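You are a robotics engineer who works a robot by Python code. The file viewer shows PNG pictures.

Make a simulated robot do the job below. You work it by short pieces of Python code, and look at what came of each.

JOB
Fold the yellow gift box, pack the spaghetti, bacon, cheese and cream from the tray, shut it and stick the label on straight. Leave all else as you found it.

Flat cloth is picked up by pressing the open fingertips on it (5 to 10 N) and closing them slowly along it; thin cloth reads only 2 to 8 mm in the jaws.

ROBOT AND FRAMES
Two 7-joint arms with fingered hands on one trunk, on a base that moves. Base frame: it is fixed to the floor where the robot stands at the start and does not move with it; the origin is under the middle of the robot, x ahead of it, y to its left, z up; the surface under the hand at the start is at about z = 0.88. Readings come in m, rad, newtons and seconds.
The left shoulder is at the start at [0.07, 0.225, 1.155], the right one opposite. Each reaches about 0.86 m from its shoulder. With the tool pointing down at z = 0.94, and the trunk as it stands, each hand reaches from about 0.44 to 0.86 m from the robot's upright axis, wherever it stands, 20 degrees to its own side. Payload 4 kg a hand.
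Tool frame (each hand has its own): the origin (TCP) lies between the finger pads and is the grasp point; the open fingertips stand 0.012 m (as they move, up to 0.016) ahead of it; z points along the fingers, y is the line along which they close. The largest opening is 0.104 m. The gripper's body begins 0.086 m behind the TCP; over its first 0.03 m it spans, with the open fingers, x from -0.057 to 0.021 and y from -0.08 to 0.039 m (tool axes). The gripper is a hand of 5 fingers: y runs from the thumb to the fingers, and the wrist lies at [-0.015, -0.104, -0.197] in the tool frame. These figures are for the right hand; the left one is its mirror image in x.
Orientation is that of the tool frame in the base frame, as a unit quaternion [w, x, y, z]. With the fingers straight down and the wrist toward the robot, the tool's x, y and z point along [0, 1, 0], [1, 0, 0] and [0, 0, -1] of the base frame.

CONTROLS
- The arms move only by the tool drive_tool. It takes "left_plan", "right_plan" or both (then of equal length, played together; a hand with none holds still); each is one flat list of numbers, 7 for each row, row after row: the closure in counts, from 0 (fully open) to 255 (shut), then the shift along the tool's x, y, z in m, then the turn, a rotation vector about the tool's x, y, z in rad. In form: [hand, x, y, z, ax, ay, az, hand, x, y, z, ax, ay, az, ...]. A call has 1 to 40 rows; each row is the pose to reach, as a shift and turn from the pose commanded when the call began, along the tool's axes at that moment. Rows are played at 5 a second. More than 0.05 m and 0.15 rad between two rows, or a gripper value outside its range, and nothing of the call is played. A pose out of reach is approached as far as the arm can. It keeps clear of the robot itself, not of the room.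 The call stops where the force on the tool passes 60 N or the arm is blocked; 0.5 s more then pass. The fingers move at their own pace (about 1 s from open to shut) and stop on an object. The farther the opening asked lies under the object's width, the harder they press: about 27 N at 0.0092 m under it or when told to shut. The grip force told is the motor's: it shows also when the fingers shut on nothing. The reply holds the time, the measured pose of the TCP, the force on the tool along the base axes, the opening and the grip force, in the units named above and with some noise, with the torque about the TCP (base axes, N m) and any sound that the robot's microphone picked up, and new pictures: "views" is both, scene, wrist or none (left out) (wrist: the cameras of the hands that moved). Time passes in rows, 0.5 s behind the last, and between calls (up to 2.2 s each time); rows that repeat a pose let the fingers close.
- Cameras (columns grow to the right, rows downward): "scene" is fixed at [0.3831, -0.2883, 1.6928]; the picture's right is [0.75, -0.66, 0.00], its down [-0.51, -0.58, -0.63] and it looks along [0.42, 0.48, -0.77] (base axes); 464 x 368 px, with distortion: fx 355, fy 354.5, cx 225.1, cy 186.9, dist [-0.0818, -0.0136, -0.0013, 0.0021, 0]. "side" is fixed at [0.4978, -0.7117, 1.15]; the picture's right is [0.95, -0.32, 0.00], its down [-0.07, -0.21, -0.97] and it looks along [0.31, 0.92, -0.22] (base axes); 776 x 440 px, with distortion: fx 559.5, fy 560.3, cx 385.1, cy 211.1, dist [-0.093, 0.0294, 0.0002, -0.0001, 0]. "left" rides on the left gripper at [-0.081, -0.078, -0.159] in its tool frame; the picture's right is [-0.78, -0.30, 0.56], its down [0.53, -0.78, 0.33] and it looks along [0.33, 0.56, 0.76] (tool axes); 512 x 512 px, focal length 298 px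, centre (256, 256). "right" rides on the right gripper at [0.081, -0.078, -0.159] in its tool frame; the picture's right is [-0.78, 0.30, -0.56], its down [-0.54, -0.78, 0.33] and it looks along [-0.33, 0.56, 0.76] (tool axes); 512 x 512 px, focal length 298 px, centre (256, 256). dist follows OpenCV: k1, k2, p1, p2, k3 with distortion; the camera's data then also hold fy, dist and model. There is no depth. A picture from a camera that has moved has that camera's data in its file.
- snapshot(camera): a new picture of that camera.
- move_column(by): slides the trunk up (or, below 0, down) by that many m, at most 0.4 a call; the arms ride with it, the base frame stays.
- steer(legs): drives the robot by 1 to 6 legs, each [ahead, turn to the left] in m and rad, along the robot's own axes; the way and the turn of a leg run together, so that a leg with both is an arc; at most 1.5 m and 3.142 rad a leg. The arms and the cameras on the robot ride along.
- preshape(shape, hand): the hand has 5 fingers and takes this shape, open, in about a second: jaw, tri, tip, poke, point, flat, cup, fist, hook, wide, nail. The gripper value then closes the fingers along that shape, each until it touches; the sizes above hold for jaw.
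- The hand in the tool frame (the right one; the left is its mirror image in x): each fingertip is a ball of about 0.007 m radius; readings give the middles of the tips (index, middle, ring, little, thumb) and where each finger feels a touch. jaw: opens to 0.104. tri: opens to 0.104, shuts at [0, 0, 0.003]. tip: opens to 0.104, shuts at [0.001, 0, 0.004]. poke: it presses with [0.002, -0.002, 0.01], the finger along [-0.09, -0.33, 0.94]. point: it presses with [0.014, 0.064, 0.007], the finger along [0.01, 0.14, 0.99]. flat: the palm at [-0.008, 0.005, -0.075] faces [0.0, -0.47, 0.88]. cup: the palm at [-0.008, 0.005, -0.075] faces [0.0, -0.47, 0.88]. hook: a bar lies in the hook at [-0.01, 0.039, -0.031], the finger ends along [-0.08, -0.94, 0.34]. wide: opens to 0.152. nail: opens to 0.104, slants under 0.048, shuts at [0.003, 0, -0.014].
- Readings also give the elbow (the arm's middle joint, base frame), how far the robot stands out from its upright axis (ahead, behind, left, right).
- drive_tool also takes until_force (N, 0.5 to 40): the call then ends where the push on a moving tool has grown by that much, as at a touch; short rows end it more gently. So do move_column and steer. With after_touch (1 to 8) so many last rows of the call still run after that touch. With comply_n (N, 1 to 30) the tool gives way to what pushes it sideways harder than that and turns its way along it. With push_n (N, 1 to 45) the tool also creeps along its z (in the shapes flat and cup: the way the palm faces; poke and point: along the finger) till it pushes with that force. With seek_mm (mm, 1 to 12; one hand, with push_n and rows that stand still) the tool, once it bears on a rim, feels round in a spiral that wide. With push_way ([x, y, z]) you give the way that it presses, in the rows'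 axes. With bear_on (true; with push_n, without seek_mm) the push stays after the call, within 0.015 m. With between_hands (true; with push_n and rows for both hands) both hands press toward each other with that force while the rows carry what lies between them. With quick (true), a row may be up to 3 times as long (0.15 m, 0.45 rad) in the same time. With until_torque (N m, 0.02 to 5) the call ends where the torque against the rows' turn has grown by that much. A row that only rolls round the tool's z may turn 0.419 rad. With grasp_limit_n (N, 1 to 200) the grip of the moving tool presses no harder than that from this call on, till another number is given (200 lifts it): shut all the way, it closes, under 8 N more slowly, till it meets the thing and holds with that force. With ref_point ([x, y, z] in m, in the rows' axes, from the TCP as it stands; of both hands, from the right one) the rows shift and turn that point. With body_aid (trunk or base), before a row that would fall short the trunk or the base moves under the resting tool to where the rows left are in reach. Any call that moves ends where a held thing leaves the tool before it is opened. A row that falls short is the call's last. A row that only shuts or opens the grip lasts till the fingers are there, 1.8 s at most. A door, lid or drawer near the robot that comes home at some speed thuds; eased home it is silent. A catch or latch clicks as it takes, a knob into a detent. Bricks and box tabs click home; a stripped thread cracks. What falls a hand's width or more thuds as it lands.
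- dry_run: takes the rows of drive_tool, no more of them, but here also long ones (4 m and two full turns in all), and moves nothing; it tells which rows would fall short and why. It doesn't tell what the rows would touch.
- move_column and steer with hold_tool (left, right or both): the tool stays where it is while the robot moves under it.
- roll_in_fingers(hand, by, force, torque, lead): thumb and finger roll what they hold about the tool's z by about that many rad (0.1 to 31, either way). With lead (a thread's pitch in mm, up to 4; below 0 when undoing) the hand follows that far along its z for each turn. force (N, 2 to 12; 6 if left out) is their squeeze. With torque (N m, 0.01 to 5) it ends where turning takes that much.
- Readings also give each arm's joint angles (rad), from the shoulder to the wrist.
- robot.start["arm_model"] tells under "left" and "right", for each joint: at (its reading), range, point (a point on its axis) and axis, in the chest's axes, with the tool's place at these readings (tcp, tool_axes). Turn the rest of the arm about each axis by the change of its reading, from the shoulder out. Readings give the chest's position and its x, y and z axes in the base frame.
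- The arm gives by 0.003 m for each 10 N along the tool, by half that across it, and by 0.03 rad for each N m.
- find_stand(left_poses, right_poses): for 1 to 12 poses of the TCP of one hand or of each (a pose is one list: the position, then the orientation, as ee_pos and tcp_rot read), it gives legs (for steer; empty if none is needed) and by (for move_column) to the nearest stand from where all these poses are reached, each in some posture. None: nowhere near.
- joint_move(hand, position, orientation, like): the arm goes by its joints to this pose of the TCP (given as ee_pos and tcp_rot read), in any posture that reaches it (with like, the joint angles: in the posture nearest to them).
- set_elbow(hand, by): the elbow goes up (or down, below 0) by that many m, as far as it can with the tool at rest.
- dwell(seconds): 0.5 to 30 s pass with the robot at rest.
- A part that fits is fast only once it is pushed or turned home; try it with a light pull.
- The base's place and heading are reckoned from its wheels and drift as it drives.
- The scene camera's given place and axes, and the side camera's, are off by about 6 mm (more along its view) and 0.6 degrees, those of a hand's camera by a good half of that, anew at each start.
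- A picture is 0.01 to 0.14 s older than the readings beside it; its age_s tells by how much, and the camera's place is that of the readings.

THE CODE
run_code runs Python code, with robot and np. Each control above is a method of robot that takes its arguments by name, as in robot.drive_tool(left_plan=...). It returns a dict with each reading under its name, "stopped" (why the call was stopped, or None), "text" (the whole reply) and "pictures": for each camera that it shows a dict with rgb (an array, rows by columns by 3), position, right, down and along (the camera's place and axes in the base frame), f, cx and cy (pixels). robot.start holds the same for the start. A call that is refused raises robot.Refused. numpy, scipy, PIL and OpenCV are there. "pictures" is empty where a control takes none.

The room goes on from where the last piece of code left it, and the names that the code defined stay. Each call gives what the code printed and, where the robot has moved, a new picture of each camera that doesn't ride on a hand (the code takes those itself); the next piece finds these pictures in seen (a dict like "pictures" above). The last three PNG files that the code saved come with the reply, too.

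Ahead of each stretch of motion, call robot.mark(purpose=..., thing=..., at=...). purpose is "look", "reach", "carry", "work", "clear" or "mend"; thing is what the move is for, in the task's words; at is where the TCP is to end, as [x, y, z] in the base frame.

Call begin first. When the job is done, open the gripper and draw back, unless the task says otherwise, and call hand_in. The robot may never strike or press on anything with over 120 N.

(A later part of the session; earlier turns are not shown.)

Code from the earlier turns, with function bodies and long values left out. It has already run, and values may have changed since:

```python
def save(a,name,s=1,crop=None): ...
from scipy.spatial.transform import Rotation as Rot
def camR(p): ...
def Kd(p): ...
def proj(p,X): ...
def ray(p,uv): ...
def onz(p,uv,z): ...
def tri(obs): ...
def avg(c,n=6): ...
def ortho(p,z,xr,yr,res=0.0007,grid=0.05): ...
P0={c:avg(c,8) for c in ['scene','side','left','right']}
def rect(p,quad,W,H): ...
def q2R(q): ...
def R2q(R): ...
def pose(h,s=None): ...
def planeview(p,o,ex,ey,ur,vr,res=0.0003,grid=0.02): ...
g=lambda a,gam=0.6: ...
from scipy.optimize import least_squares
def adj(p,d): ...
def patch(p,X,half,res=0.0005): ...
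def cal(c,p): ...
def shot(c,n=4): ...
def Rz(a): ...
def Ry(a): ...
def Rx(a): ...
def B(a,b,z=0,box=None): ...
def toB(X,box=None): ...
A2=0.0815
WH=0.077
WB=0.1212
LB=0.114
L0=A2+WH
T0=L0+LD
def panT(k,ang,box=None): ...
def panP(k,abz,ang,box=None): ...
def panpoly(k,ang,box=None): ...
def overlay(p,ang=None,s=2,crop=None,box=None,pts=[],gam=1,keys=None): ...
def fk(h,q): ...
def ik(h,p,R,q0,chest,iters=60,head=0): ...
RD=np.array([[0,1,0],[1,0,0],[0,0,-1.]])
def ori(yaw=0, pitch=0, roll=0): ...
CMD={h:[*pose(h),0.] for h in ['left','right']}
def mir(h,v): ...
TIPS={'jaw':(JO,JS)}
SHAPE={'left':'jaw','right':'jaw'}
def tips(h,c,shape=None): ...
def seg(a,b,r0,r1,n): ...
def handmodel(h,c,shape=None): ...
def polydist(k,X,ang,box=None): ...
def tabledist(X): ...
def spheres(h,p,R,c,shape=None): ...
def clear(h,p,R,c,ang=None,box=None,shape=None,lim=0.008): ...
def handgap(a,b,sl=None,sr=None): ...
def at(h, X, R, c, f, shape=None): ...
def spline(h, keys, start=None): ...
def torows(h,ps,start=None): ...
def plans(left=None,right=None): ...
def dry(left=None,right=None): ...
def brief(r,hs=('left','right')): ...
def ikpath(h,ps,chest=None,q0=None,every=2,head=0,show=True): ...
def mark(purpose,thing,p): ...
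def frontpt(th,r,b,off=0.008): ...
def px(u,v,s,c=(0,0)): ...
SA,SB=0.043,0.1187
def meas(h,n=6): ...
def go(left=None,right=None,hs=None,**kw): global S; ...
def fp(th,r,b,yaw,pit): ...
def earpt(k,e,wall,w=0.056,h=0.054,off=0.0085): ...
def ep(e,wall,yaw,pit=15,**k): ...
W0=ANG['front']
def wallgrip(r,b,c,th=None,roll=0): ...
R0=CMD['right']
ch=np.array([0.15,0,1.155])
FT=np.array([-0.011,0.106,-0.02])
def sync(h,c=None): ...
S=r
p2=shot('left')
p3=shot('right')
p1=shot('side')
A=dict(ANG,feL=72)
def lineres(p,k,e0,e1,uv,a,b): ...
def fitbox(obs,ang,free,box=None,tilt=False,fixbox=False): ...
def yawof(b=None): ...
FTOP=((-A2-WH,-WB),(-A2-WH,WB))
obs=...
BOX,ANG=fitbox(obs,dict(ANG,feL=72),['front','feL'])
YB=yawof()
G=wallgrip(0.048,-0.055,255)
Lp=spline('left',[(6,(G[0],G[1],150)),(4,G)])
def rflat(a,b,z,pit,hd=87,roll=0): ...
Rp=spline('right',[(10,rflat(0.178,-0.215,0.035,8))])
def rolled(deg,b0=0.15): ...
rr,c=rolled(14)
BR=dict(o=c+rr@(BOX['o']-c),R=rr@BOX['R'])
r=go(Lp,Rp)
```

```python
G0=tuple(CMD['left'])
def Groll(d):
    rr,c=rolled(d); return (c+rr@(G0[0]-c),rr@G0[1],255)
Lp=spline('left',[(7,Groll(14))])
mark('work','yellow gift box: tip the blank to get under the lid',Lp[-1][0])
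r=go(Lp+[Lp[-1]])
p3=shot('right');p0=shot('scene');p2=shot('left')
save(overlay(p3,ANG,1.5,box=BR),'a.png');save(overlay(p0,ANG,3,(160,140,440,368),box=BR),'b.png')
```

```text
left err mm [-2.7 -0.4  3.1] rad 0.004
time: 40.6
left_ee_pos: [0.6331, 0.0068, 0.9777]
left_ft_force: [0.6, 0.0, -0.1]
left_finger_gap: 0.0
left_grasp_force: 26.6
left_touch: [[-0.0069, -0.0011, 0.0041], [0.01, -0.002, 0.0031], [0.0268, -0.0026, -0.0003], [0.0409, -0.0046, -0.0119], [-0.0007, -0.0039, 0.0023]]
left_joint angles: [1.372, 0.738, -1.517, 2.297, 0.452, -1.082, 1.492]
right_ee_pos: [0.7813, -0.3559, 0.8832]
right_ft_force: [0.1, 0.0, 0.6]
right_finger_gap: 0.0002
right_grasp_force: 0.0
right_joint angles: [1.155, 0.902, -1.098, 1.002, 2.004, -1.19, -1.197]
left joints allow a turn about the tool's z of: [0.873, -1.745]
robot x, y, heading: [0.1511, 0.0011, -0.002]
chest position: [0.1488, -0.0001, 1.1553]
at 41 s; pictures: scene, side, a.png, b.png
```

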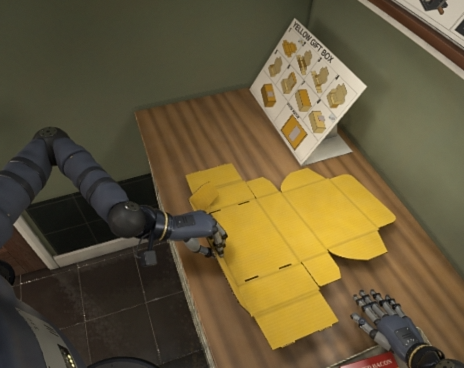

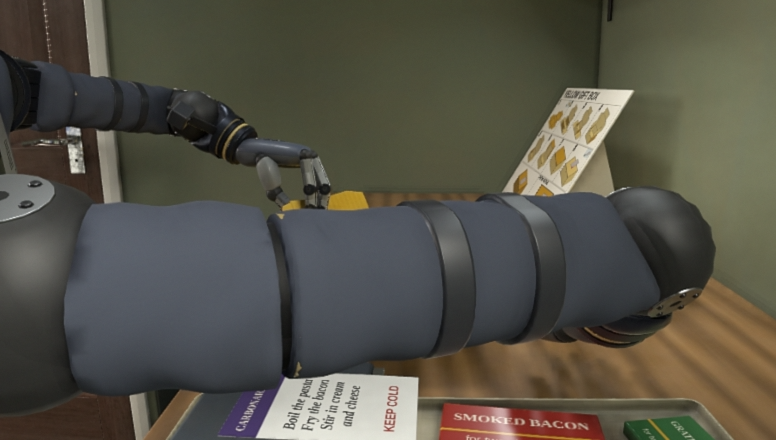

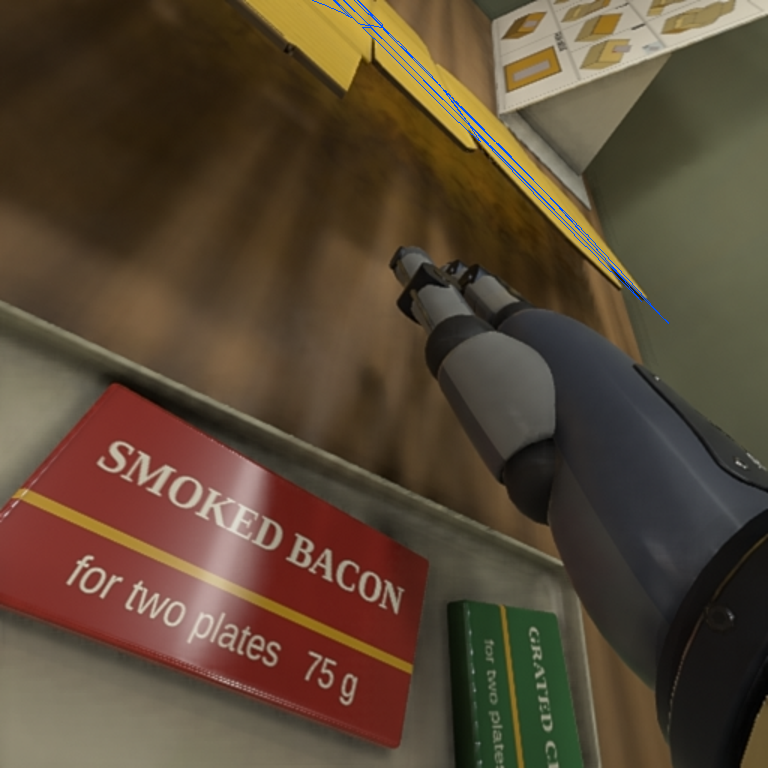

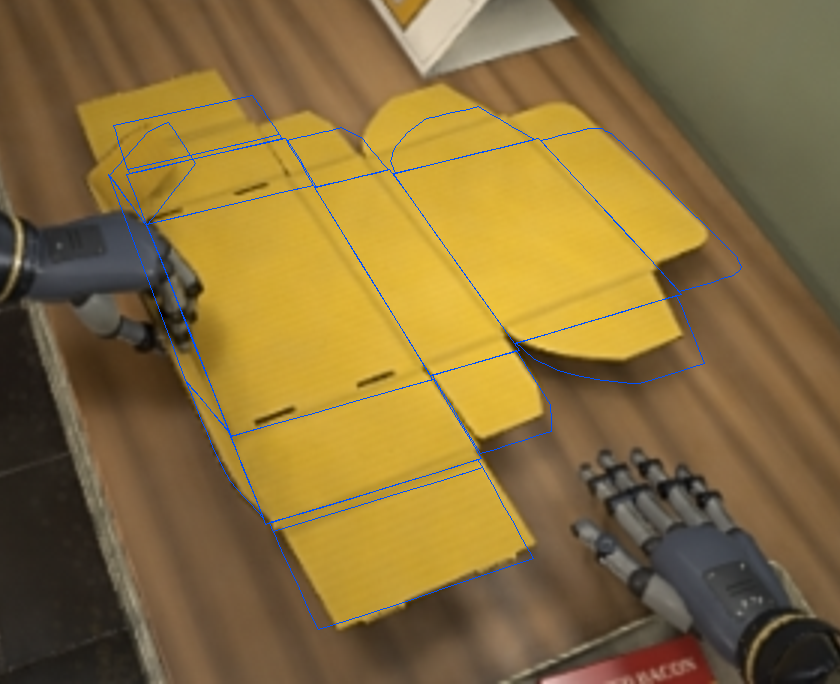

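```python
TRAY1=shot('right',8)
c0=(160,140); sp=lambda u,v:px(u,v,3,c0)
obs=[(p0,'base',(-SA,-SB),sp(276,415)),(p0,'base',(SA,-SB),sp(376,379)),(p0,'base',(SA,SB),sp(252,189)),(p0,'inR',(-0.076,-0.286),sp(338,628)),(p0,'inR',(0.076,-0.286),sp(535,545)),(p0,'inL',(-0.076,0.286),sp(78,106)),(p0,'inL',(0.076,0.286),sp(216,70)),
(p0,'dfR',(L0+0.069,-0.183),sp(627,360)),(p0,'dfR',(L0+0.128,-0.183),sp(683,336)),(p0,'dfL',(L0+0.128,0.183),sp(443,84)),(p0,'lid',(T0,-LB),sp(655,267)),(p0,'beR',(A2+0.002,-0.199),sp(481,439)),(p0,'beR',(A2+0.06,-0.199),sp(543,412)),
(p3,'inR',(0.076,-0.286),px(347,93,1.5)),(p3,'dfR',(L0+0.128,-0.183),px(620,286,1.5)),(p3,'beR',(A2+0.002,-0.199),px(374,59,1.5)),(p3,'beR',(A2+0.06,-0.199),px(471,148,1.5))]
BR,AR=fitbox(obs,ANG,['outR','outL','back','lid'],box=BR,tilt=True)
for k,pt in [('lid',(L0+0.02,-LB)),('lid',(L0+0.06,-LB)),('dfR',(L0+0.04,-0.168)),('dfR',(L0+0.069,-0.183)),('beR',(A2+0.06,-0.199)),('inR',(0.076,-0.286))]: print(k,np.round(toB(panP(k,[*pt,0],AR,BR)),3))
save(overlay(p3,AR,1.5,(100,0,512,300),box=BR),'a.png');save(overlay(p0,AR,3,(160,140,440,368),box=BR),'b.png')
for b,z,pit in [(-0.19,0.025,11),(-0.15,0.018,15),(-0.12,0.016,16),(-0.085,0.016,16)]: print(b,clear('right',*rflat(0.182,b,z,pit),ang=AR,box=BR,lim=0.015))
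```

```text
o [0.7401, 0.0146, 0.9176] zyx [-19.7, 0.68, -11.26] {'outR': -0.6, 'outL': 6.7, 'back': 0.6, 'lid': -1.1} res [0.9, -0.2, 1.0, -0.7, 0.8, 0.0, 1.3, 0.2, 1.8, -1.2, 0.2, 0.4, 0.6, -0.4, -0.5, -0.6, 0.4, -0.7, 0.0, 0.2, 0.5, -0.3, -0.1, -0.1, 1.2, -0.3, 0.1, 0.2, 0.1, 0.6, -0.9, -0.4, -1.8, -1.3]
lid [ 0.18  -0.083  0.056]
lid [ 0.22  -0.08   0.056]
dfR [ 0.204 -0.134  0.067]
dfR [ 0.235 -0.147  0.069]
beR [ 0.15  -0.17   0.073]
inR [ 0.093 -0.261  0.089]
-0.19 ['table-f2 13']
-0.15 ['table-f2 6']
-0.12 ['table-f2 3']
-0.085 ['inR-cam 11', 'dfR-f3 14', 'table-f2 3']
at 41 s; pictures: a.png, b.png
```

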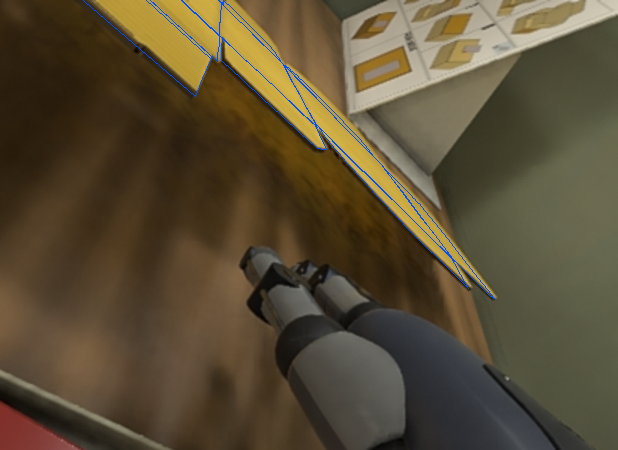

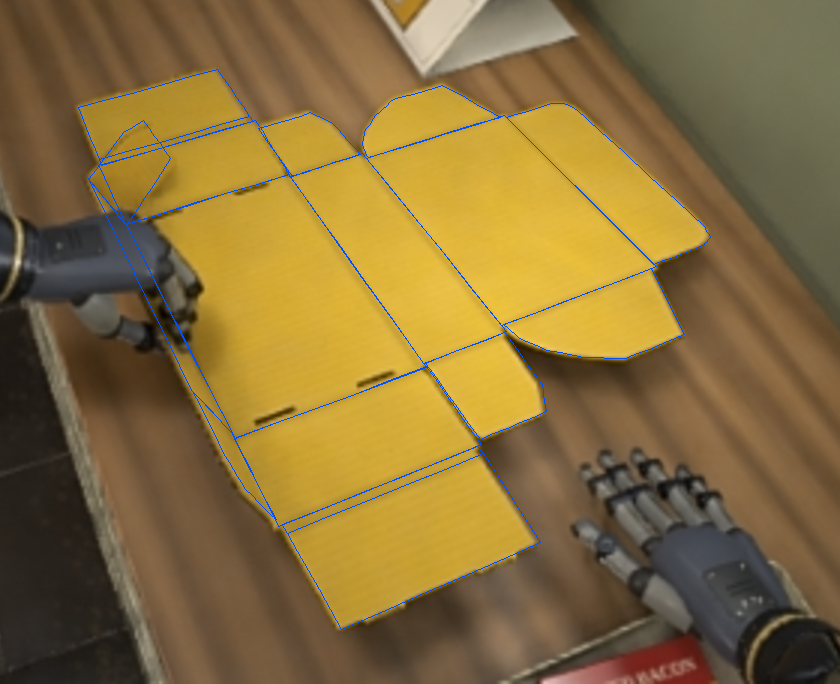

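```python
Rp=spline('right',[(3,rflat(0.180,-0.165,0.021,13)),(5,rflat(0.182,-0.070,0.017,16))])
print([clear('right',*p,ang=AR,box=BR,lim=0.006) for p in Rp])
mark('reach','yellow gift box: under the lid',Rp[-1][0])
r=go(right=Rp,hs=['right'])
Lp=spline('left',[(7,(G0[0]+[0,0,0.001],G0[1],255))])
mark('carry','yellow gift box: set the blank down',Lp[-1][0])
r=go(Lp)
p3=shot('right');p0=shot('scene');p2=shot('left')
save(overlay(p2,ANG,1.5),'a.png');save(overlay(p0,ANG,3,(160,140,440,368)),'b.png')
```

```text
[[], [], [], [], [], ['table-f2 5'], ['table-f2 5'], ['inR-cam -0', 'table-f2 4']]
right err mm [-1.2 -1.1 -0.9] rad 0.006
time: 42.9
right_ee_pos: [0.8473, -0.2197, 0.8512]
right_ft_force: [-0.7, -0.7, -0.4]
right_finger_gap: 0.0002
right_grasp_force: 0.1
right_joint angles: [1.147, 0.585, -1.091, 0.806, 2.007, -1.026, -1.218]
right joints allow a turn about the tool's z of: [0.524, -0.349]
robot x, y, heading: [0.1511, 0.0011, -0.002]
chest position: [0.1486, -0.0003, 1.1555]
left err mm [-3.1 -0.5  4.7] rad 0.005
time: 44.7
left_ee_pos: [0.6257, -0.0086, 0.9321]
left_ft_force: [0.0, 0.1, -0.4]
left_finger_gap: 0.0
left_grasp_force: 26.8
left_touch: [[-0.0073, 0.0017, 0.0039], [0.0105, -0.0009, 0.0027], [0.0254, -0.004, -0.001], -, [0.0006, -0.0017, 0.002]]
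left_joint angles: [1.33, 0.574, -1.634, 2.271, 0.262, -1.306, 1.433]
right_ee_pos: [0.8474, -0.22, 0.8515]
right_ft_force: [0.6, 0.5, 0.1]
right_finger_gap: 0.0002
right_grasp_force: 0.0
right_touch: [-, -, [-0.0319, 0.0805, -0.0516], -, -]
right_joint angles: [1.147, 0.585, -1.091, 0.805, 2.007, -1.026, -1.218]
left joints allow a turn about the tool's z of: [1.222, -1.571]
robot x, y, heading: [0.1511, 0.0011, -0.002]
chest position: [0.1487, -0.0001, 1.1555]
at 45 s; pictures: scene, side, a.png, b.png
```

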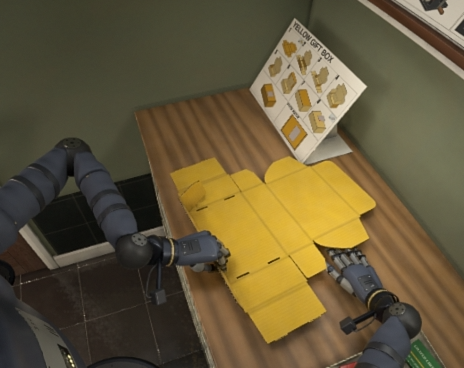

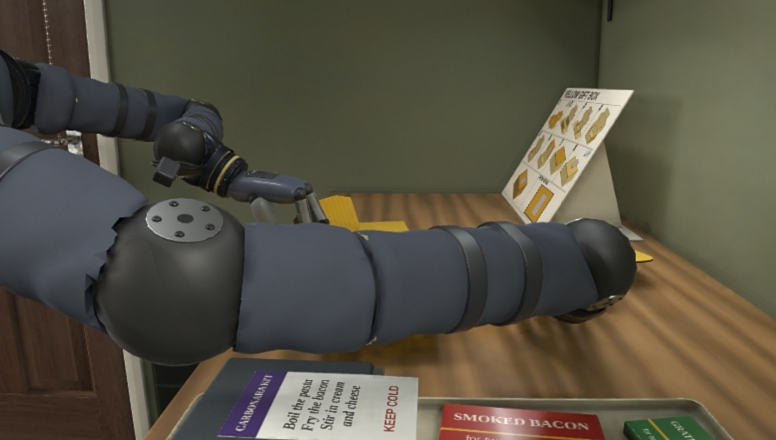

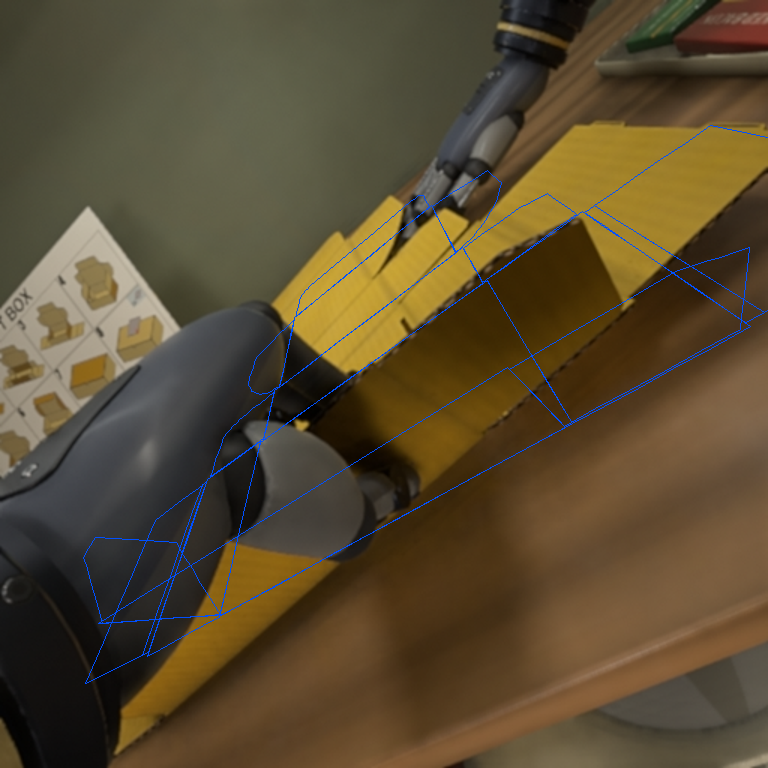

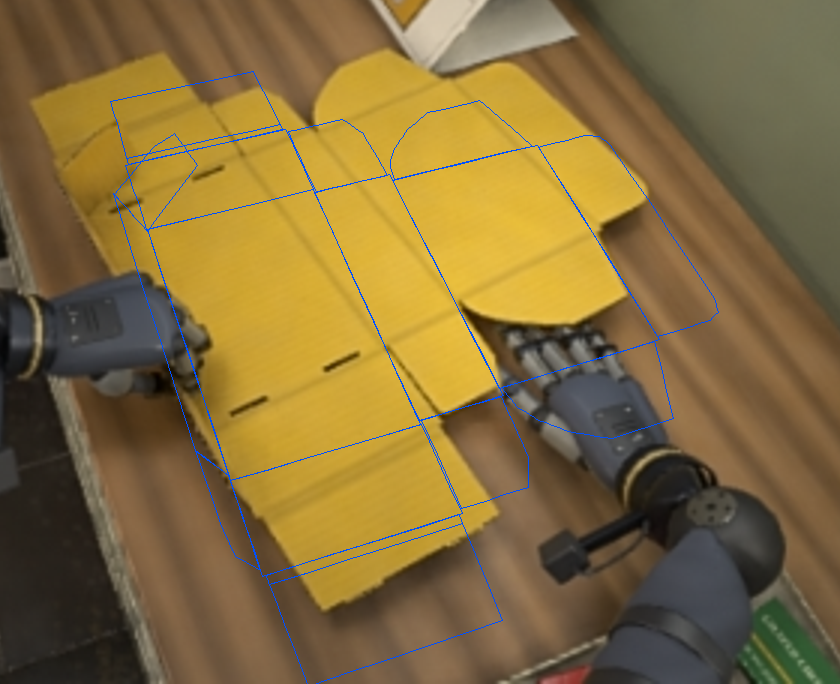

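```python
obs=[(p0,'base',(-SA,-SB),sp(249,406)),(p0,'base',(SA,-SB),sp(341,362)),(p0,'base',(SA,SB),sp(208,173)),(p0,'base',(-SA,SB),sp(126,206)),(p0,'inR',(-0.076,-0.286),sp(325,610)),(p0,'inR',(0.076,-0.286),sp(498,513)),(p0,'inL',(-0.076,0.286),sp(31,101)),(p0,'inL',(0.076,0.286),sp(164,52)),
(p0,'dfR',(L0+0.069,-0.183),sp(575,324)),(p0,'dfR',(L0+0.128,-0.183),sp(628,295)),(p0,'dfL',(L0+0.128,0.183),sp(388,48)),(p0,'lid',(T0,-LB),sp(600,229)),(p0,'beR',(A2+0.002,-0.199),sp(439,417)),(p0,'beR',(A2+0.06,-0.199),sp(499,386)),
(p2,'inR',(0.076,-0.286),px(574,125,1.5)),(p2,'dfR',(L0+0.128,-0.183),px(391,195,1.5)),(p2,'beR',(A2+0.002,-0.199),px(471,222,1.5)),(p2,'beR',(A2+0.06,-0.199),px(451,208,1.5)),(p2,'feR',(-A2-0.002,-0.199,0),px(622,302,1.5)),(p2,'feR',(-A2-0.06,-0.199,0),px(580,219,1.5))]
BR,AR=fitbox(obs,AR,['outR','outL','back','lid','dfR','front'],box=BR,tilt=True)
print(np.round(toB(pose('right')[0]+np.array(S['right_fingertips'])@pose('right')[1].T,BR),3))
print(np.round(toB(pose('left')[0],BR),3))
a=np.hstack([P0['scene']['rgb'][0:200,230:400],p0['rgb'][0:200,230:400]]); save(a,'a.png',3.5)
save(overlay(p3,AR,1.5,(0,0,512,400),box=BR),'b.png')
```

```text
o [0.7321, 0.0517, 0.8991] zyx [-14.99, -0.57, -7.0] {'outR': -1.5, 'outL': 5.9, 'back': -2.5, 'lid': 6.4, 'dfR': 0.0, 'front': 68.9} res [0.0, -0.7, 0.4, -0.6, 0.6, 0.6, 0.5, 0.4, -0.9, 0.5, 1.2, 0.4, -0.2, -0.2, 0.6, 0.2, -0.5, 0.8, 0.3, 0.2, -0.2, 1.2, 0.3, -0.6, 0.8, -0.4, 0.7, 0.2, 1.6, -1.1, -0.4, -0.2, -0.4, 0.6, -2.6, 2.1, -0.8, 1.5, 0.6, -1.1]
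[[ 0.189 -0.144 -0.018]
 [ 0.214 -0.14  -0.023]
 [ 0.234 -0.153 -0.019]
 [ 0.25  -0.183 -0.016]
 [ 0.152 -0.183 -0.01 ]]
[-0.087 -0.089  0.023]
at 45 s; pictures: a.png, b.png
```

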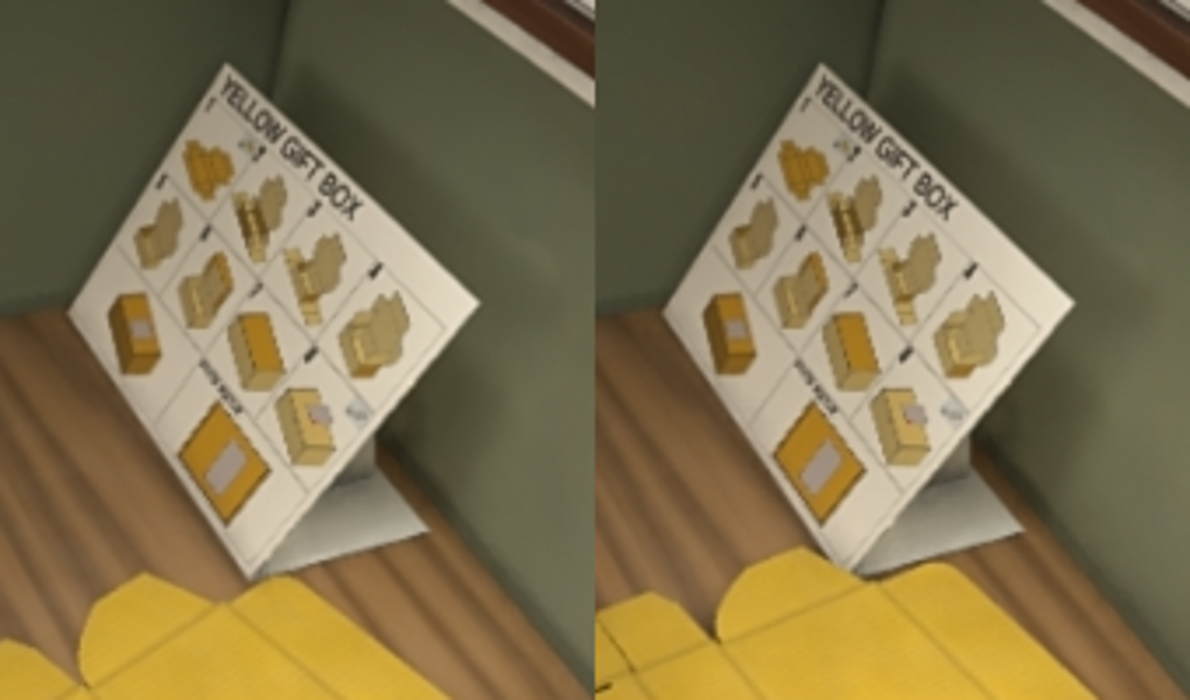

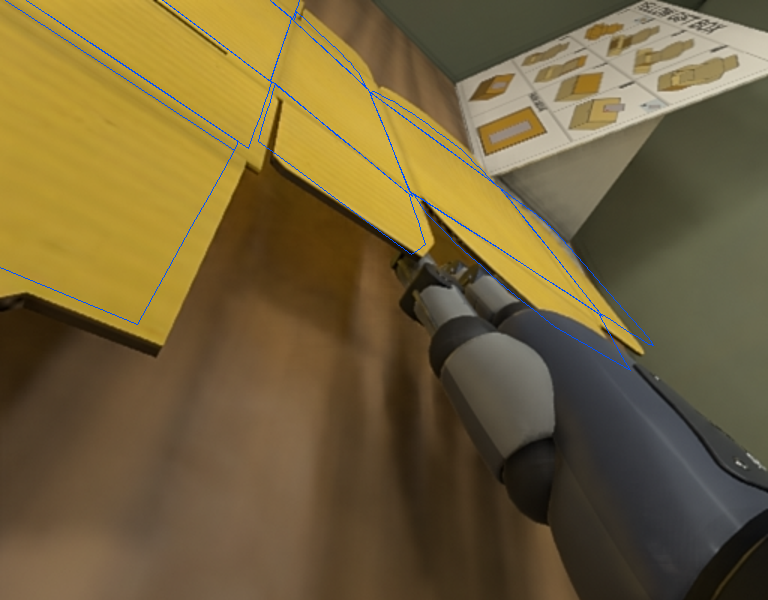

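```python
BOX=dict(o=np.array([0.732,0.0505,0.882]),R=Rz(-15)); YB=-15
Rl=ori(YB-3,-3)
pin=at('left',B(-0.037,-0.055,0.0125),Rl,0,1)
L0_=CMD['left']
Lp=spline('left',[(4,(L0_[0]+[-0.002,0.006,0.003],ori(-23,18),70)),(4,(pin[0]+[-0.002,0,0.022],ori(YB-4,2),0)),(4,pin)])
print(clear('left',*pin,lim=0.012)); 
for th in (110,125,135): print(th,clear('left',*pin,ang=dict(ANG,back=th,lid=8),lim=0.012))
ikpath('left',Lp,every=4)
mark('reach','yellow gift box: hold the floor panel down',pin[0])
r=go(Lp,hs=['left'])
mark('work','yellow gift box: hold the floor panel down',pin[0]-[0,0,0.004])
r=go([CMD['left']]*4,push_n=22,bear_on=True)
p3=shot('right');p0=shot('scene');p2=shot('left')
A=dict(ANG,back=12)
save(overlay(p2,A,1.5),'a.png');save(overlay(p0,A,3,(160,140,440,368)),'b.png');save(overlay(p3,A,1.5,(0,0,512,400)),'c.png')
```

```text
['base-f1 4', 'table-f1 6']
110 ['base-f1 4', 'table-f1 6']
125 ['base-f1 4', 'table-f1 6']
135 ['base-f1 4', 'lid-palm 7', 'tuck-wrist -29', 'table-f1 6']
0 [ 1.29  0.57 -1.61  2.25  0.27 -1.3   1.4 ] e0 a0 elb [0.5  0.39 1.08]
4 [ 1.33  0.56 -1.55  2.23  0.46 -1.37  1.36] e0 a0 elb [0.5  0.38 1.09]
8 [ 1.39  0.52 -1.52  2.11  0.8  -1.42  1.29] e0 a0 elb [0.51 0.37 1.1 ]
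11 [ 1.38  0.51 -1.54  2.06  0.83 -1.41  1.28] e0 a0 elb [0.51 0.37 1.1 ]
left err mm [-2.9 -1.1  3.8] rad 0.005
time: 47.4
left_ee_pos: [0.6199, 0.0135, 0.9054]
left_ft_force: [-0.1, 0.0, 0.6]
left_finger_gap: 0.0951
left_grasp_force: 0.2
left_touch: [-, [0.0068, 0.0615, 0.0107], -, -, -]
left_joint angles: [1.424, 0.503, -1.573, 2.072, 0.848, -1.396, 1.307]
left joints allow a turn about the tool's z of: [3.84, -1.92]
robot x, y, heading: [0.1511, 0.0011, -0.002]
chest position: [0.1476, 0.0001, 1.1552]
left err mm [-3.  -1.2 -6.2] rad 0.032
left resynced
time: 48.7
left_ee_pos: [0.6198, 0.0134, 0.8954]
left_ft_force: [-2.0, 1.1, 13.7]
left_mean force: [-1.17, 0.97, 9.13]
left_still pressing with: 22
left_finger_gap: 0.0948
left_grasp_force: 0.1
left_touch: [-, [0.0089, 0.0624, 0.0095], -, -, -]
left_joint angles: [1.395, 0.51, -1.59, 2.082, 0.78, -1.381, 1.328]
right_ee_pos: [0.8464, -0.2192, 0.852]
right_ft_force: [-0.7, -0.6, -3.4]
right_mean force: [0.24, -0.6, -2.13]
right_finger_gap: 0.0002
right_grasp_force: 0.1
right_touch: [[0.0114, 0.0942, -0.0341], -, [-0.0305, 0.0805, -0.0505], -, [0.0491, 0.063, -0.048]]
right_joint angles: [1.143, 0.585, -1.091, 0.808, 2.007, -1.021, -1.22]
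left joints allow a turn about the tool's z of: [3.84, -1.92]
robot x, y, heading: [0.1511, 0.0011, -0.002]
chest position: [0.1472, 0.0, 1.1547]
at 49 s; pictures: scene, side, a.png, b.png, c.png
```

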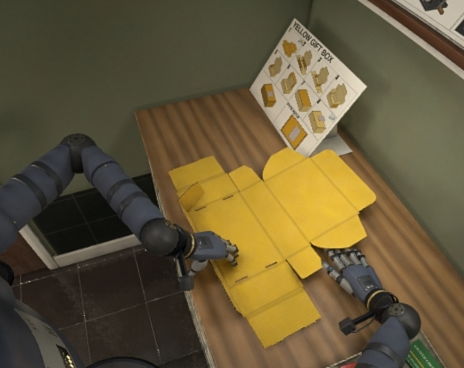

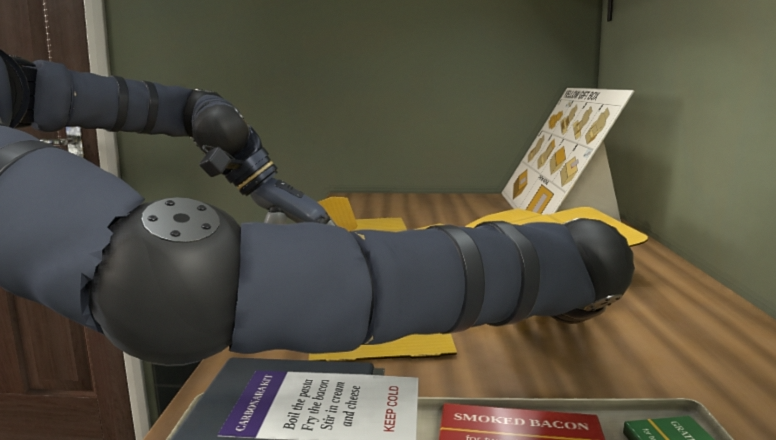

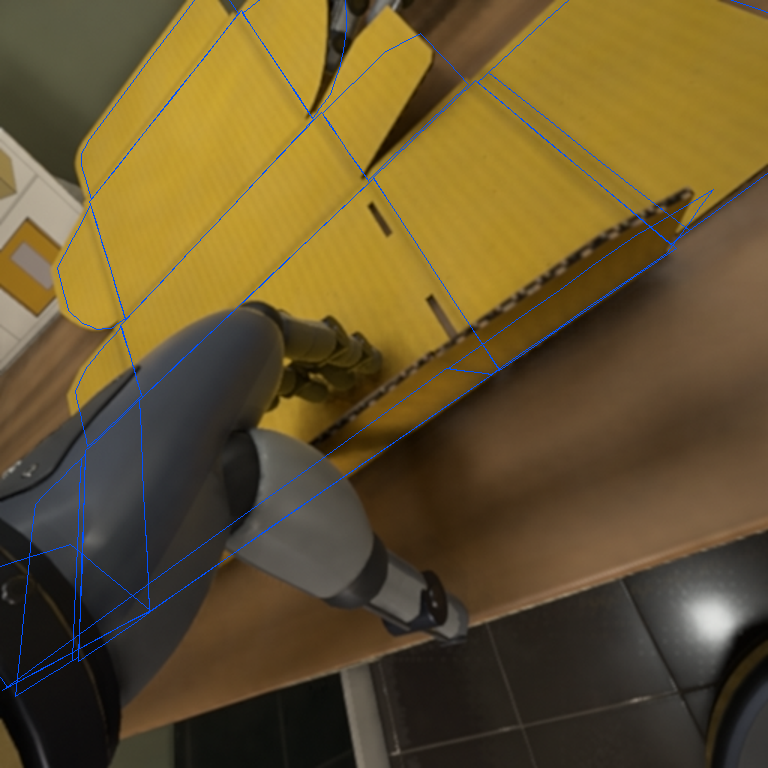

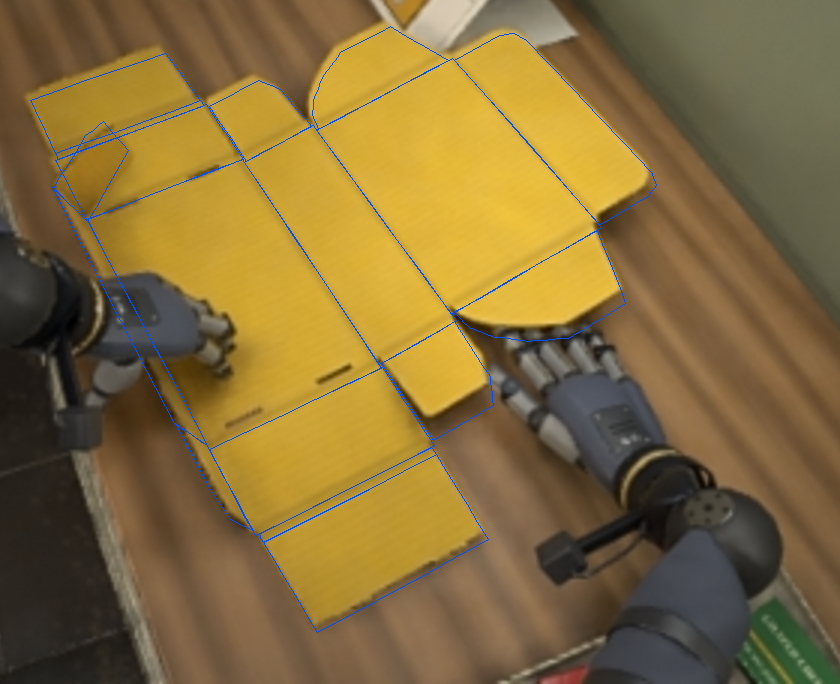

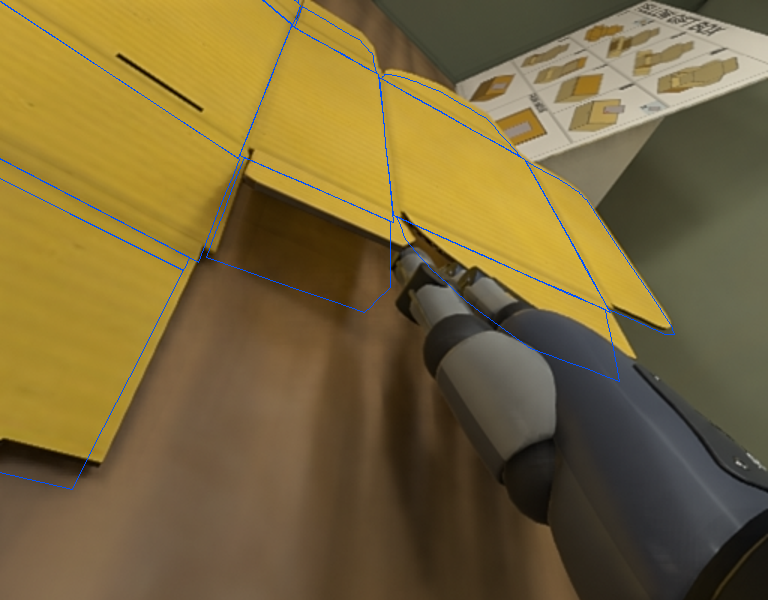

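```python
obs=[(p0,'base',(-SA,-SB),sp(244,417)),(p0,'base',(SA,-SB),sp(334,375)),(p0,'base',(SA,SB),sp(204,171)),(p0,'base',(-SA,SB),sp(121,205)),(p0,'inR',(-0.076,-0.286),sp(316,627)),(p0,'inL',(-0.076,0.286),sp(26,95)),(p0,'inL',(0.076,0.286),sp(160,46)),
(p0,'dfR',(L0+0.069,-0.183),sp(565,323)),(p0,'dfR',(L0+0.128,-0.183),sp(622,290)),(p0,'dfL',(L0+0.128,0.183),sp(389,27)),(p0,'lid',(T0,-LB),sp(596,226)),(p0,'beR',(A2+0.002,-0.199),sp(428,417)),(p0,'beR',(A2+0.06,-0.199),sp(487,383)),
(p2,'base',(SA,-SB),px(379,219,1.5)),(p2,'beR',(A2+0.002,-0.199),px(433,56,1.5)),(p2,'beR',(A2+0.06,-0.199),px(390,7,1.5)),(p2,'feR',(-A2-0.06,-0.199,0),px(689,191,1.5)),(p3,'base',(SA,-SB),px(160,82,1.5)),(p3,'inR',(0.076,-0.286),px(99,461,1.5)),(p3,'dfR',(L0+0.128,-0.183),px(635,356,1.5)),(p0,'feL',(-A2-0.06,0.199,0),sp(124,150))]
BR,AR=fitbox(obs,dict(ANG,back=12,dfR=10,beR=15),['back','lid','dfR','beR','front','feL'],tilt=True)
BOX=dict(o=np.r_[BR['o'][:2],0.882],R=Rz(yawof(BR))); YB=yawof(); ANG['front']=AR['front']
print(np.round(toB(pose('right')[0]+np.array(S['right_fingertips'])@pose('right')[1].T),3))
def lidsd(W,th):
    t=np.radians(th); Q=toB(W); return -(Q[:,0]-A2)*np.sin(t)+Q[:,2]*np.cos(t),(Q[:,0]-A2)*np.cos(t)+Q[:,2]*np.sin(t),Q[:,1]
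def pushpose(th,R,r,b,f=4):
    t=np.radians(th); p=at('right',B(A2+r*np.cos(t),b,r*np.sin(t)),R,0,f)
    W,rad,nm=spheres('right',*p); n,s,bb=lidsd(W,th)
    ed=np.where(s<WH,WB,LB); out=np.clip(-bb-ed,0,None)
    ok=(s>0)&(out<0.075)
    pen=np.where(ok,n+rad+0.001-out*np.tan(np.radians(22)),-1); i=pen.argmax()
    return (p[0]+pen[i]*(BOX['R']@[np.sin(t),0,-np.cos(t)]),R,0),nm[i],round(s[i],3),round(bb[i],3),round(float(n[nm=='thumb'].max()-pen[i]),3)
print(np.round(Rot.from_matrix(BOX['R'].T@CMD['right'][1]@RD.T).as_euler('ZXY',degrees=True),1))
for th,roll,r,b,hd,pit in [(16,-15,0.088,-0.185,79,16),(22,-32,0.095,-0.18,80,16),(26,-35,0.095,-0.14,81,16),(32,-35,0.09,-0.112,83,16),(45,-32,0.08,-0.105,85,14),(70,-28,0.07,-0.105,85,12),(100,-25,0.068,-0.105,85,10),(132,-25,0.068,-0.105,85,8)]:
    p,*info=pushpose(th,ori(YB+hd,pit,roll),r,b)
    q,e,a,pts=ik('right',p[0],p[1],S['right_joint angles'],np.array(S['chest position']))
    print(th,info,np.round(toB(p[0]+p[1]@tips('right',0)[4]),3),[c for c in clear('right',*p,ang=dict(ANG,back=th,dfR=22,beR=22),lim=0.01) if c[:3] in('tab','inR','out','feR')],np.round(q,2),'e%.0f'%(e*1000),np.round(pts[3],2),handgap(CMD['left'],p))
```

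```text
o [0.7329, 0.055, 0.8839] zyx [-14.53, -1.06, 0.01] {'back': 8.4, 'lid': 0.0, 'dfR': 14.1, 'beR': 18.3, 'front': 70.3, 'feL': 90.5} res [1.0, 0.2, 1.1, -0.4, 0.9, 0.4, 1.3, 0.2, 0.5, -0.3, 0.2, 0.8, 0.5, 0.6, 0.5, -0.4, 0.5, -0.6, -1.1, -0.4, 0.2, -0.6, 0.8, 0.3, 1.5, -0.2, -1.2, 0.6, 1.2, -0.2, -1.8, 0.7, 0.7, 0.2, -0.4, -0.1, -0.3, -0.1, -0.7, -0.4, 3.3, -2.0]
[[ 0.186 -0.152  0.019]
 [ 0.211 -0.147  0.015]
 [ 0.231 -0.16   0.02 ]
 [ 0.247 -0.188  0.027]
 [ 0.149 -0.188  0.03 ]]
[ 76.8   0.  -16. ]
16 [np.str_('f1'), np.float64(0.145), np.float64(-0.183), 0.038] [ 0.162 -0.185  0.039] [] [ 1.15  0.59 -1.03  0.87  1.88 -0.92 -1.34] e0 [ 0.48 -0.39  1.05] (np.float64(0.217), 'f0', 'thumb')
22 [np.str_('f1'), np.float64(0.147), np.float64(-0.189), 0.032] [ 0.169 -0.18   0.036] [] [ 1.11  0.65 -1.05  1.04  1.79 -0.7  -1.43] e0 [ 0.47 -0.41  1.04] (np.float64(0.221), 'f0', 'thumb')
26 [np.str_('palm'), np.float64(0.158), np.float64(-0.187), 0.008] [ 0.177 -0.14   0.021] [] [ 1.12  0.54 -1.06  0.96  1.76 -0.64 -1.49] e0 [ 0.48 -0.38  1.04] (np.float64(0.212), 'f0', 'thumb')
32 [np.str_('palm'), np.float64(0.14), np.float64(-0.153), -0.002] [ 0.173 -0.112  0.023] [] [ 1.14  0.48 -1.07  0.91  1.76 -0.66 -1.5 ] e0 [ 0.49 -0.36  1.04] (np.float64(0.195), 'f0', 'cam')
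45 [np.str_('palm'), np.float64(0.119), np.float64(-0.145), -0.003] [ 0.152 -0.105  0.042] [] [ 1.18  0.52 -1.13  1.02  1.71 -0.69 -1.33] e0 [ 0.49 -0.37  1.05] (np.float64(0.18), 'f1', 'thumb')
70 [np.str_('thumb'), np.float64(0.075), np.float64(-0.116), -0.008] [ 0.113 -0.105  0.063] [] [ 1.23  0.62 -1.23  1.25  1.61 -0.71 -1.03] e0 [ 0.48 -0.4   1.07] (np.float64(0.142), 'f1', 'thumb')
100 [np.str_('thumb'), np.float64(0.068), np.float64(-0.105), -0.008] [ 0.078 -0.105  0.068] [] [ 1.26  0.69 -1.29  1.42  1.52 -0.72 -0.82] e0 [ 0.47 -0.42  1.08] (np.float64(0.11), 'f1', 'thumb')
132 [np.str_('thumb'), np.float64(0.068), np.float64(-0.105), -0.008] [ 0.042 -0.105  0.056] [] [ 1.26  0.75 -1.35  1.59  1.37 -0.7  -0.61] e0 [ 0.46 -0.44  1.08] (np.float64(0.076), 'f1', 'thumb')
at 49 s; pictures: none, as the robot has not moved
```

```python
def rth(a,b,z,hd,pit,roll): return at('right',B(a,b,z),ori(YB+hd,pit,roll),0,4)
def pp(th,roll,r,b,hd,pit): return pushpose(th,ori(YB+hd,pit,roll),r,b)[0]
ks=[(3,rth(0.166,-0.191,0.025,78,16,-16)),(3,rth(0.176,-0.180,0.015,80,16,-34)),(3,rth(0.177,-0.14,0.018,81,16,-35)),(2,rth(0.172,-0.112,0.025,83,16,-35)),(3,pp(45,-32,0.08,-0.10,85,14)),(4,pp(70,-28,0.069,-0.10,85,12))]
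Rp=spline('right',ks)
print([[c for c in clear('right',*p,lim=0.012) if c[:3] in('tab','inR','out')] for p in Rp])
mark('work','yellow gift box: fold the back wall up',Rp[-1][0])
r=go(right=Rp+[Rp[-1]]*2)
p3=shot('right');p0=shot('scene');p2=shot('left')
A=dict(ANG,back=70)
save(overlay(p2,A,1.5),'a.png');save(overlay(p0,A,3,(160,100,440,368)),'b.png');save(overlay(p3,A,1.5,(0,0,512,400)),'c.png')
```

```text
[['table-f2 9'], [], [], [], ['table-thumb 11'], ['table-thumb 9'], ['table-thumb 10'], ['table-thumb 11'], [], [], [], [], [], [], [], [], [], []]
right err mm [ 0.4 -3.7 -0.9] rad 0.017
time: 53.6
left_ee_pos: [0.6189, 0.0144, 0.8946]
left_ft_force: [-7.5, 3.4, 19.9]
left_mean force: [-7.17, 4.87, 20.66]
left_still pressing with: 22
left_finger_gap: 0.0957
left_grasp_force: 0.0
left_touch: [-, [0.0105, 0.0688, 0.0101], -, -, -]
left_joint angles: [1.384, 0.511, -1.595, 2.091, 0.75, -1.382, 1.342]
right_ee_pos: [0.8651, -0.1364, 0.9147]
right_ft_force: [5.1, -5.0, -2.3]
right_mean force: [4.92, -5.81, -1.13]
right_finger_gap: 0.0002
right_grasp_force: 0.1
right_touch: [[0.0147, 0.0955, -0.0286], [-0.0041, 0.1, -0.0375], -, -, -]
right_joint angles: [1.237, 0.623, -1.255, 1.25, 1.6, -0.679, -1.007]
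right joints allow a turn about the tool's z of: [0.175, -1.571]
robot x, y, heading: [0.1511, 0.0011, -0.002]
chest position: [0.1459, -0.0, 1.1561]
at 54 s; pictures: scene, side, a.png, b.png, c.png
```

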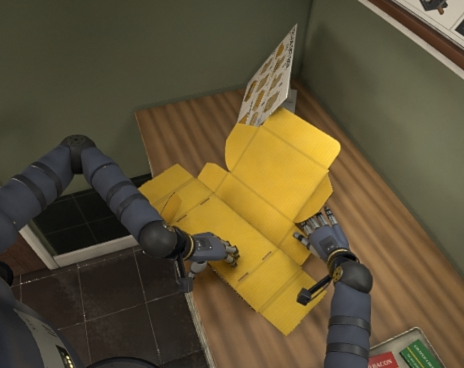

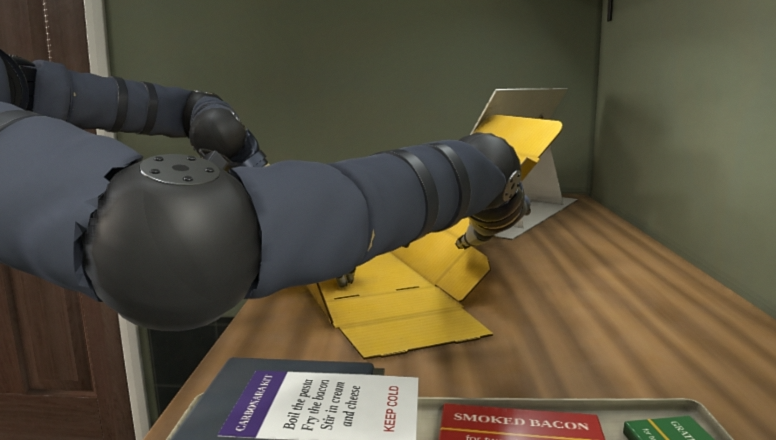

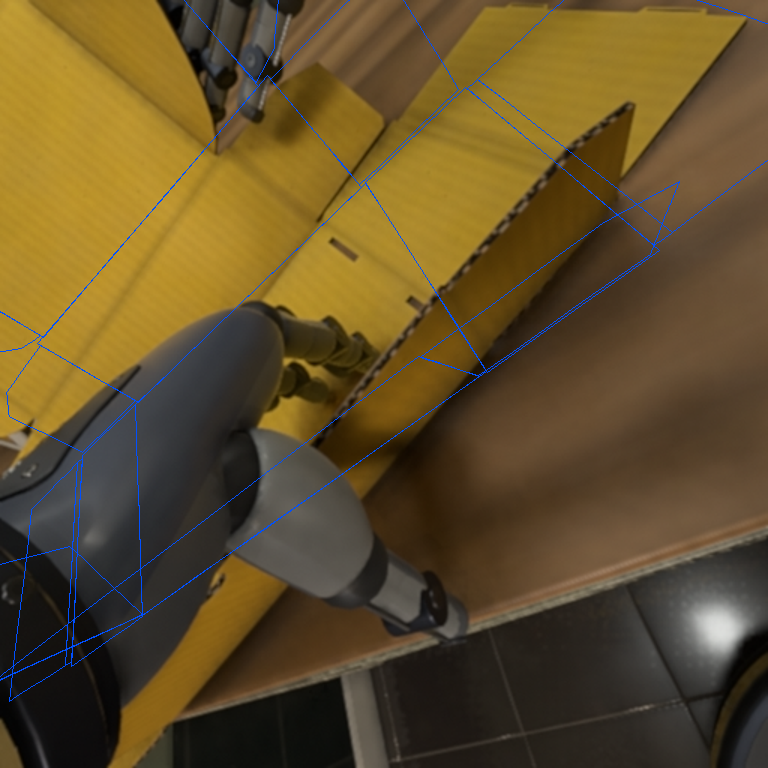

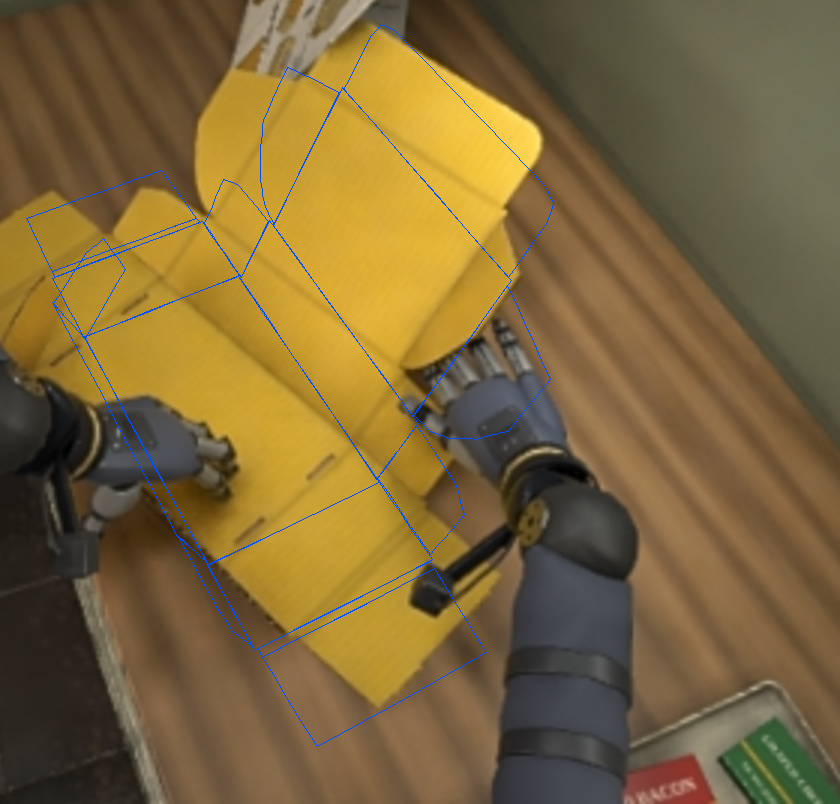

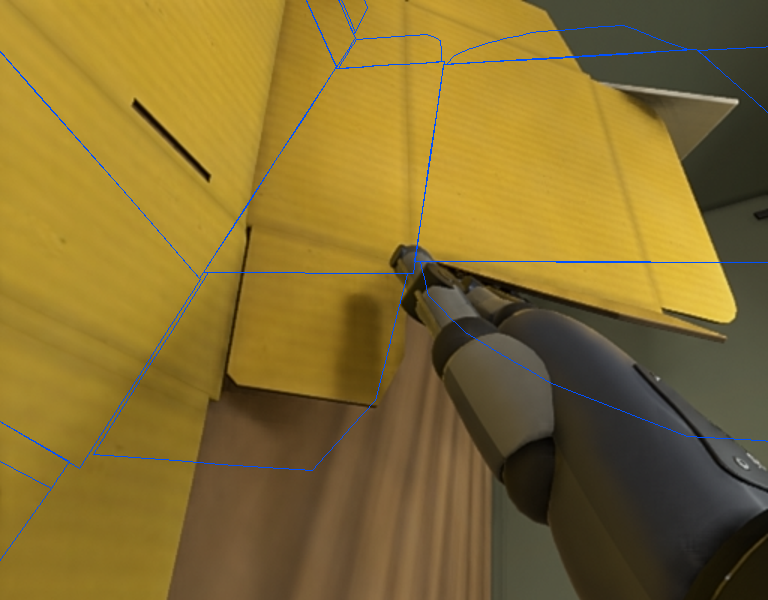

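```python
p1=shot('side',8);p0=shot('scene',8)
c1=(160,100); sp=lambda u,v:px(u,v,3,c1)
obs=[(p0,'base',(-SA,-SB),sp(251,530)),(p0,'base',(SA,-SB),sp(320,467)),(p0,'base',(SA,SB),sp(135,305)),(p0,'base',(-SA,SB),sp(65,354)),(p0,'inR',(-0.076,-0.286),sp(380,707)),(p0,'inL',(0.076,0.286),sp(52,191)),
(p0,'dfR',(L0+0.128,-0.183),sp(521,271)),(p0,'dfL',(L0+0.128,0.183),sp(232,68)),(p0,'lid',(T0,-LB),sp(504,210)),(p0,'beR',(A2+0.002,-0.199),sp(424,498)),
(p2,'base',(SA,-SB),px(343,249,1.5)),(p2,'beR',(A2+0.002,-0.199),px(385,120,1.5)),(p2,'beR',(A2+0.06,-0.199),px(318,63,1.5)),(p2,'feR',(-A2-0.06,-0.199,0),px(631,104,1.5)),(p2,'lid',(L0,-LB),px(217,154,1.5)),(p2,'inR',(0.076,-0.286),px(484,8,1.5)),
(p3,'base',(SA,-SB),px(172,140,1.5)),(p3,'dfR',(L0+0.128,-0.183),px(725,339,1.5)),(p3,'lid',(T0,-LB),px(662,309,1.5)),(p3,'lid',(T0,LB),px(589,76,1.5)),(p3,'beR',(A2+0.06,-0.199),px(375,406,1.5))]
BR,AR=fitbox(obs,dict(ANG,back=30,dfR=40,beR=0),['back','lid','dfR','beR','front'],box=dict(o=BOX['o'],R=Rz(2)),tilt=True)
print(np.round(toB(pose('right')[0]+np.array(S['right_fingertips'])@pose('right')[1].T,BR),3))
print(np.round(toB(pose('left')[0]+np.array(S['left_fingertips'])@pose('left')[1].T,BR),3))
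save(np.hstack([P0['scene']['rgb'][0:200,220:400],p0['rgb'][0:200,220:400]]),'a.png',3.5)
save(np.hstack([P0['side']['rgb'][70:260,440:660],p1['rgb'][70:260,440:660]]),'b.png',3.2)
```

```text
o [0.7072, 0.0728, 0.8823] zyx [1.99, -0.79, -0.03] {'back': 41.0, 'lid': 4.3, 'dfR': 41.8, 'beR': 1.9, 'front': 72.1} res [0.2, 0.5, 0.8, -0.1, 0.7, -0.4, 0.6, 0.5, 0.1, 1.1, 0.6, 0.1, 0.8, 1.4, 0.5, -0.1, 1.0, 1.2, 0.1, 0.5, -1.3, 0.8, 1.4, 2.1, -1.8, -0.1, 0.0, -0.0, 0.3, 3.8, 0.4, -0.7, 0.1, -0.2, 1.7, 0.6, -0.9, 1.5, -1.0, -1.7, 1.7, 0.9]
[[ 0.158 -0.123  0.062]
 [ 0.177 -0.116  0.071]
 [ 0.193 -0.134  0.083]
 [ 0.199 -0.162  0.102]
 [ 0.11  -0.148  0.064]]
[[-0.037 -0.08   0.009]
 [-0.026 -0.069  0.01 ]
 [-0.025 -0.051  0.011]
 [-0.022 -0.034  0.032]
 [-0.147 -0.035  0.013]]
at 56 s; pictures: a.png, b.png
```

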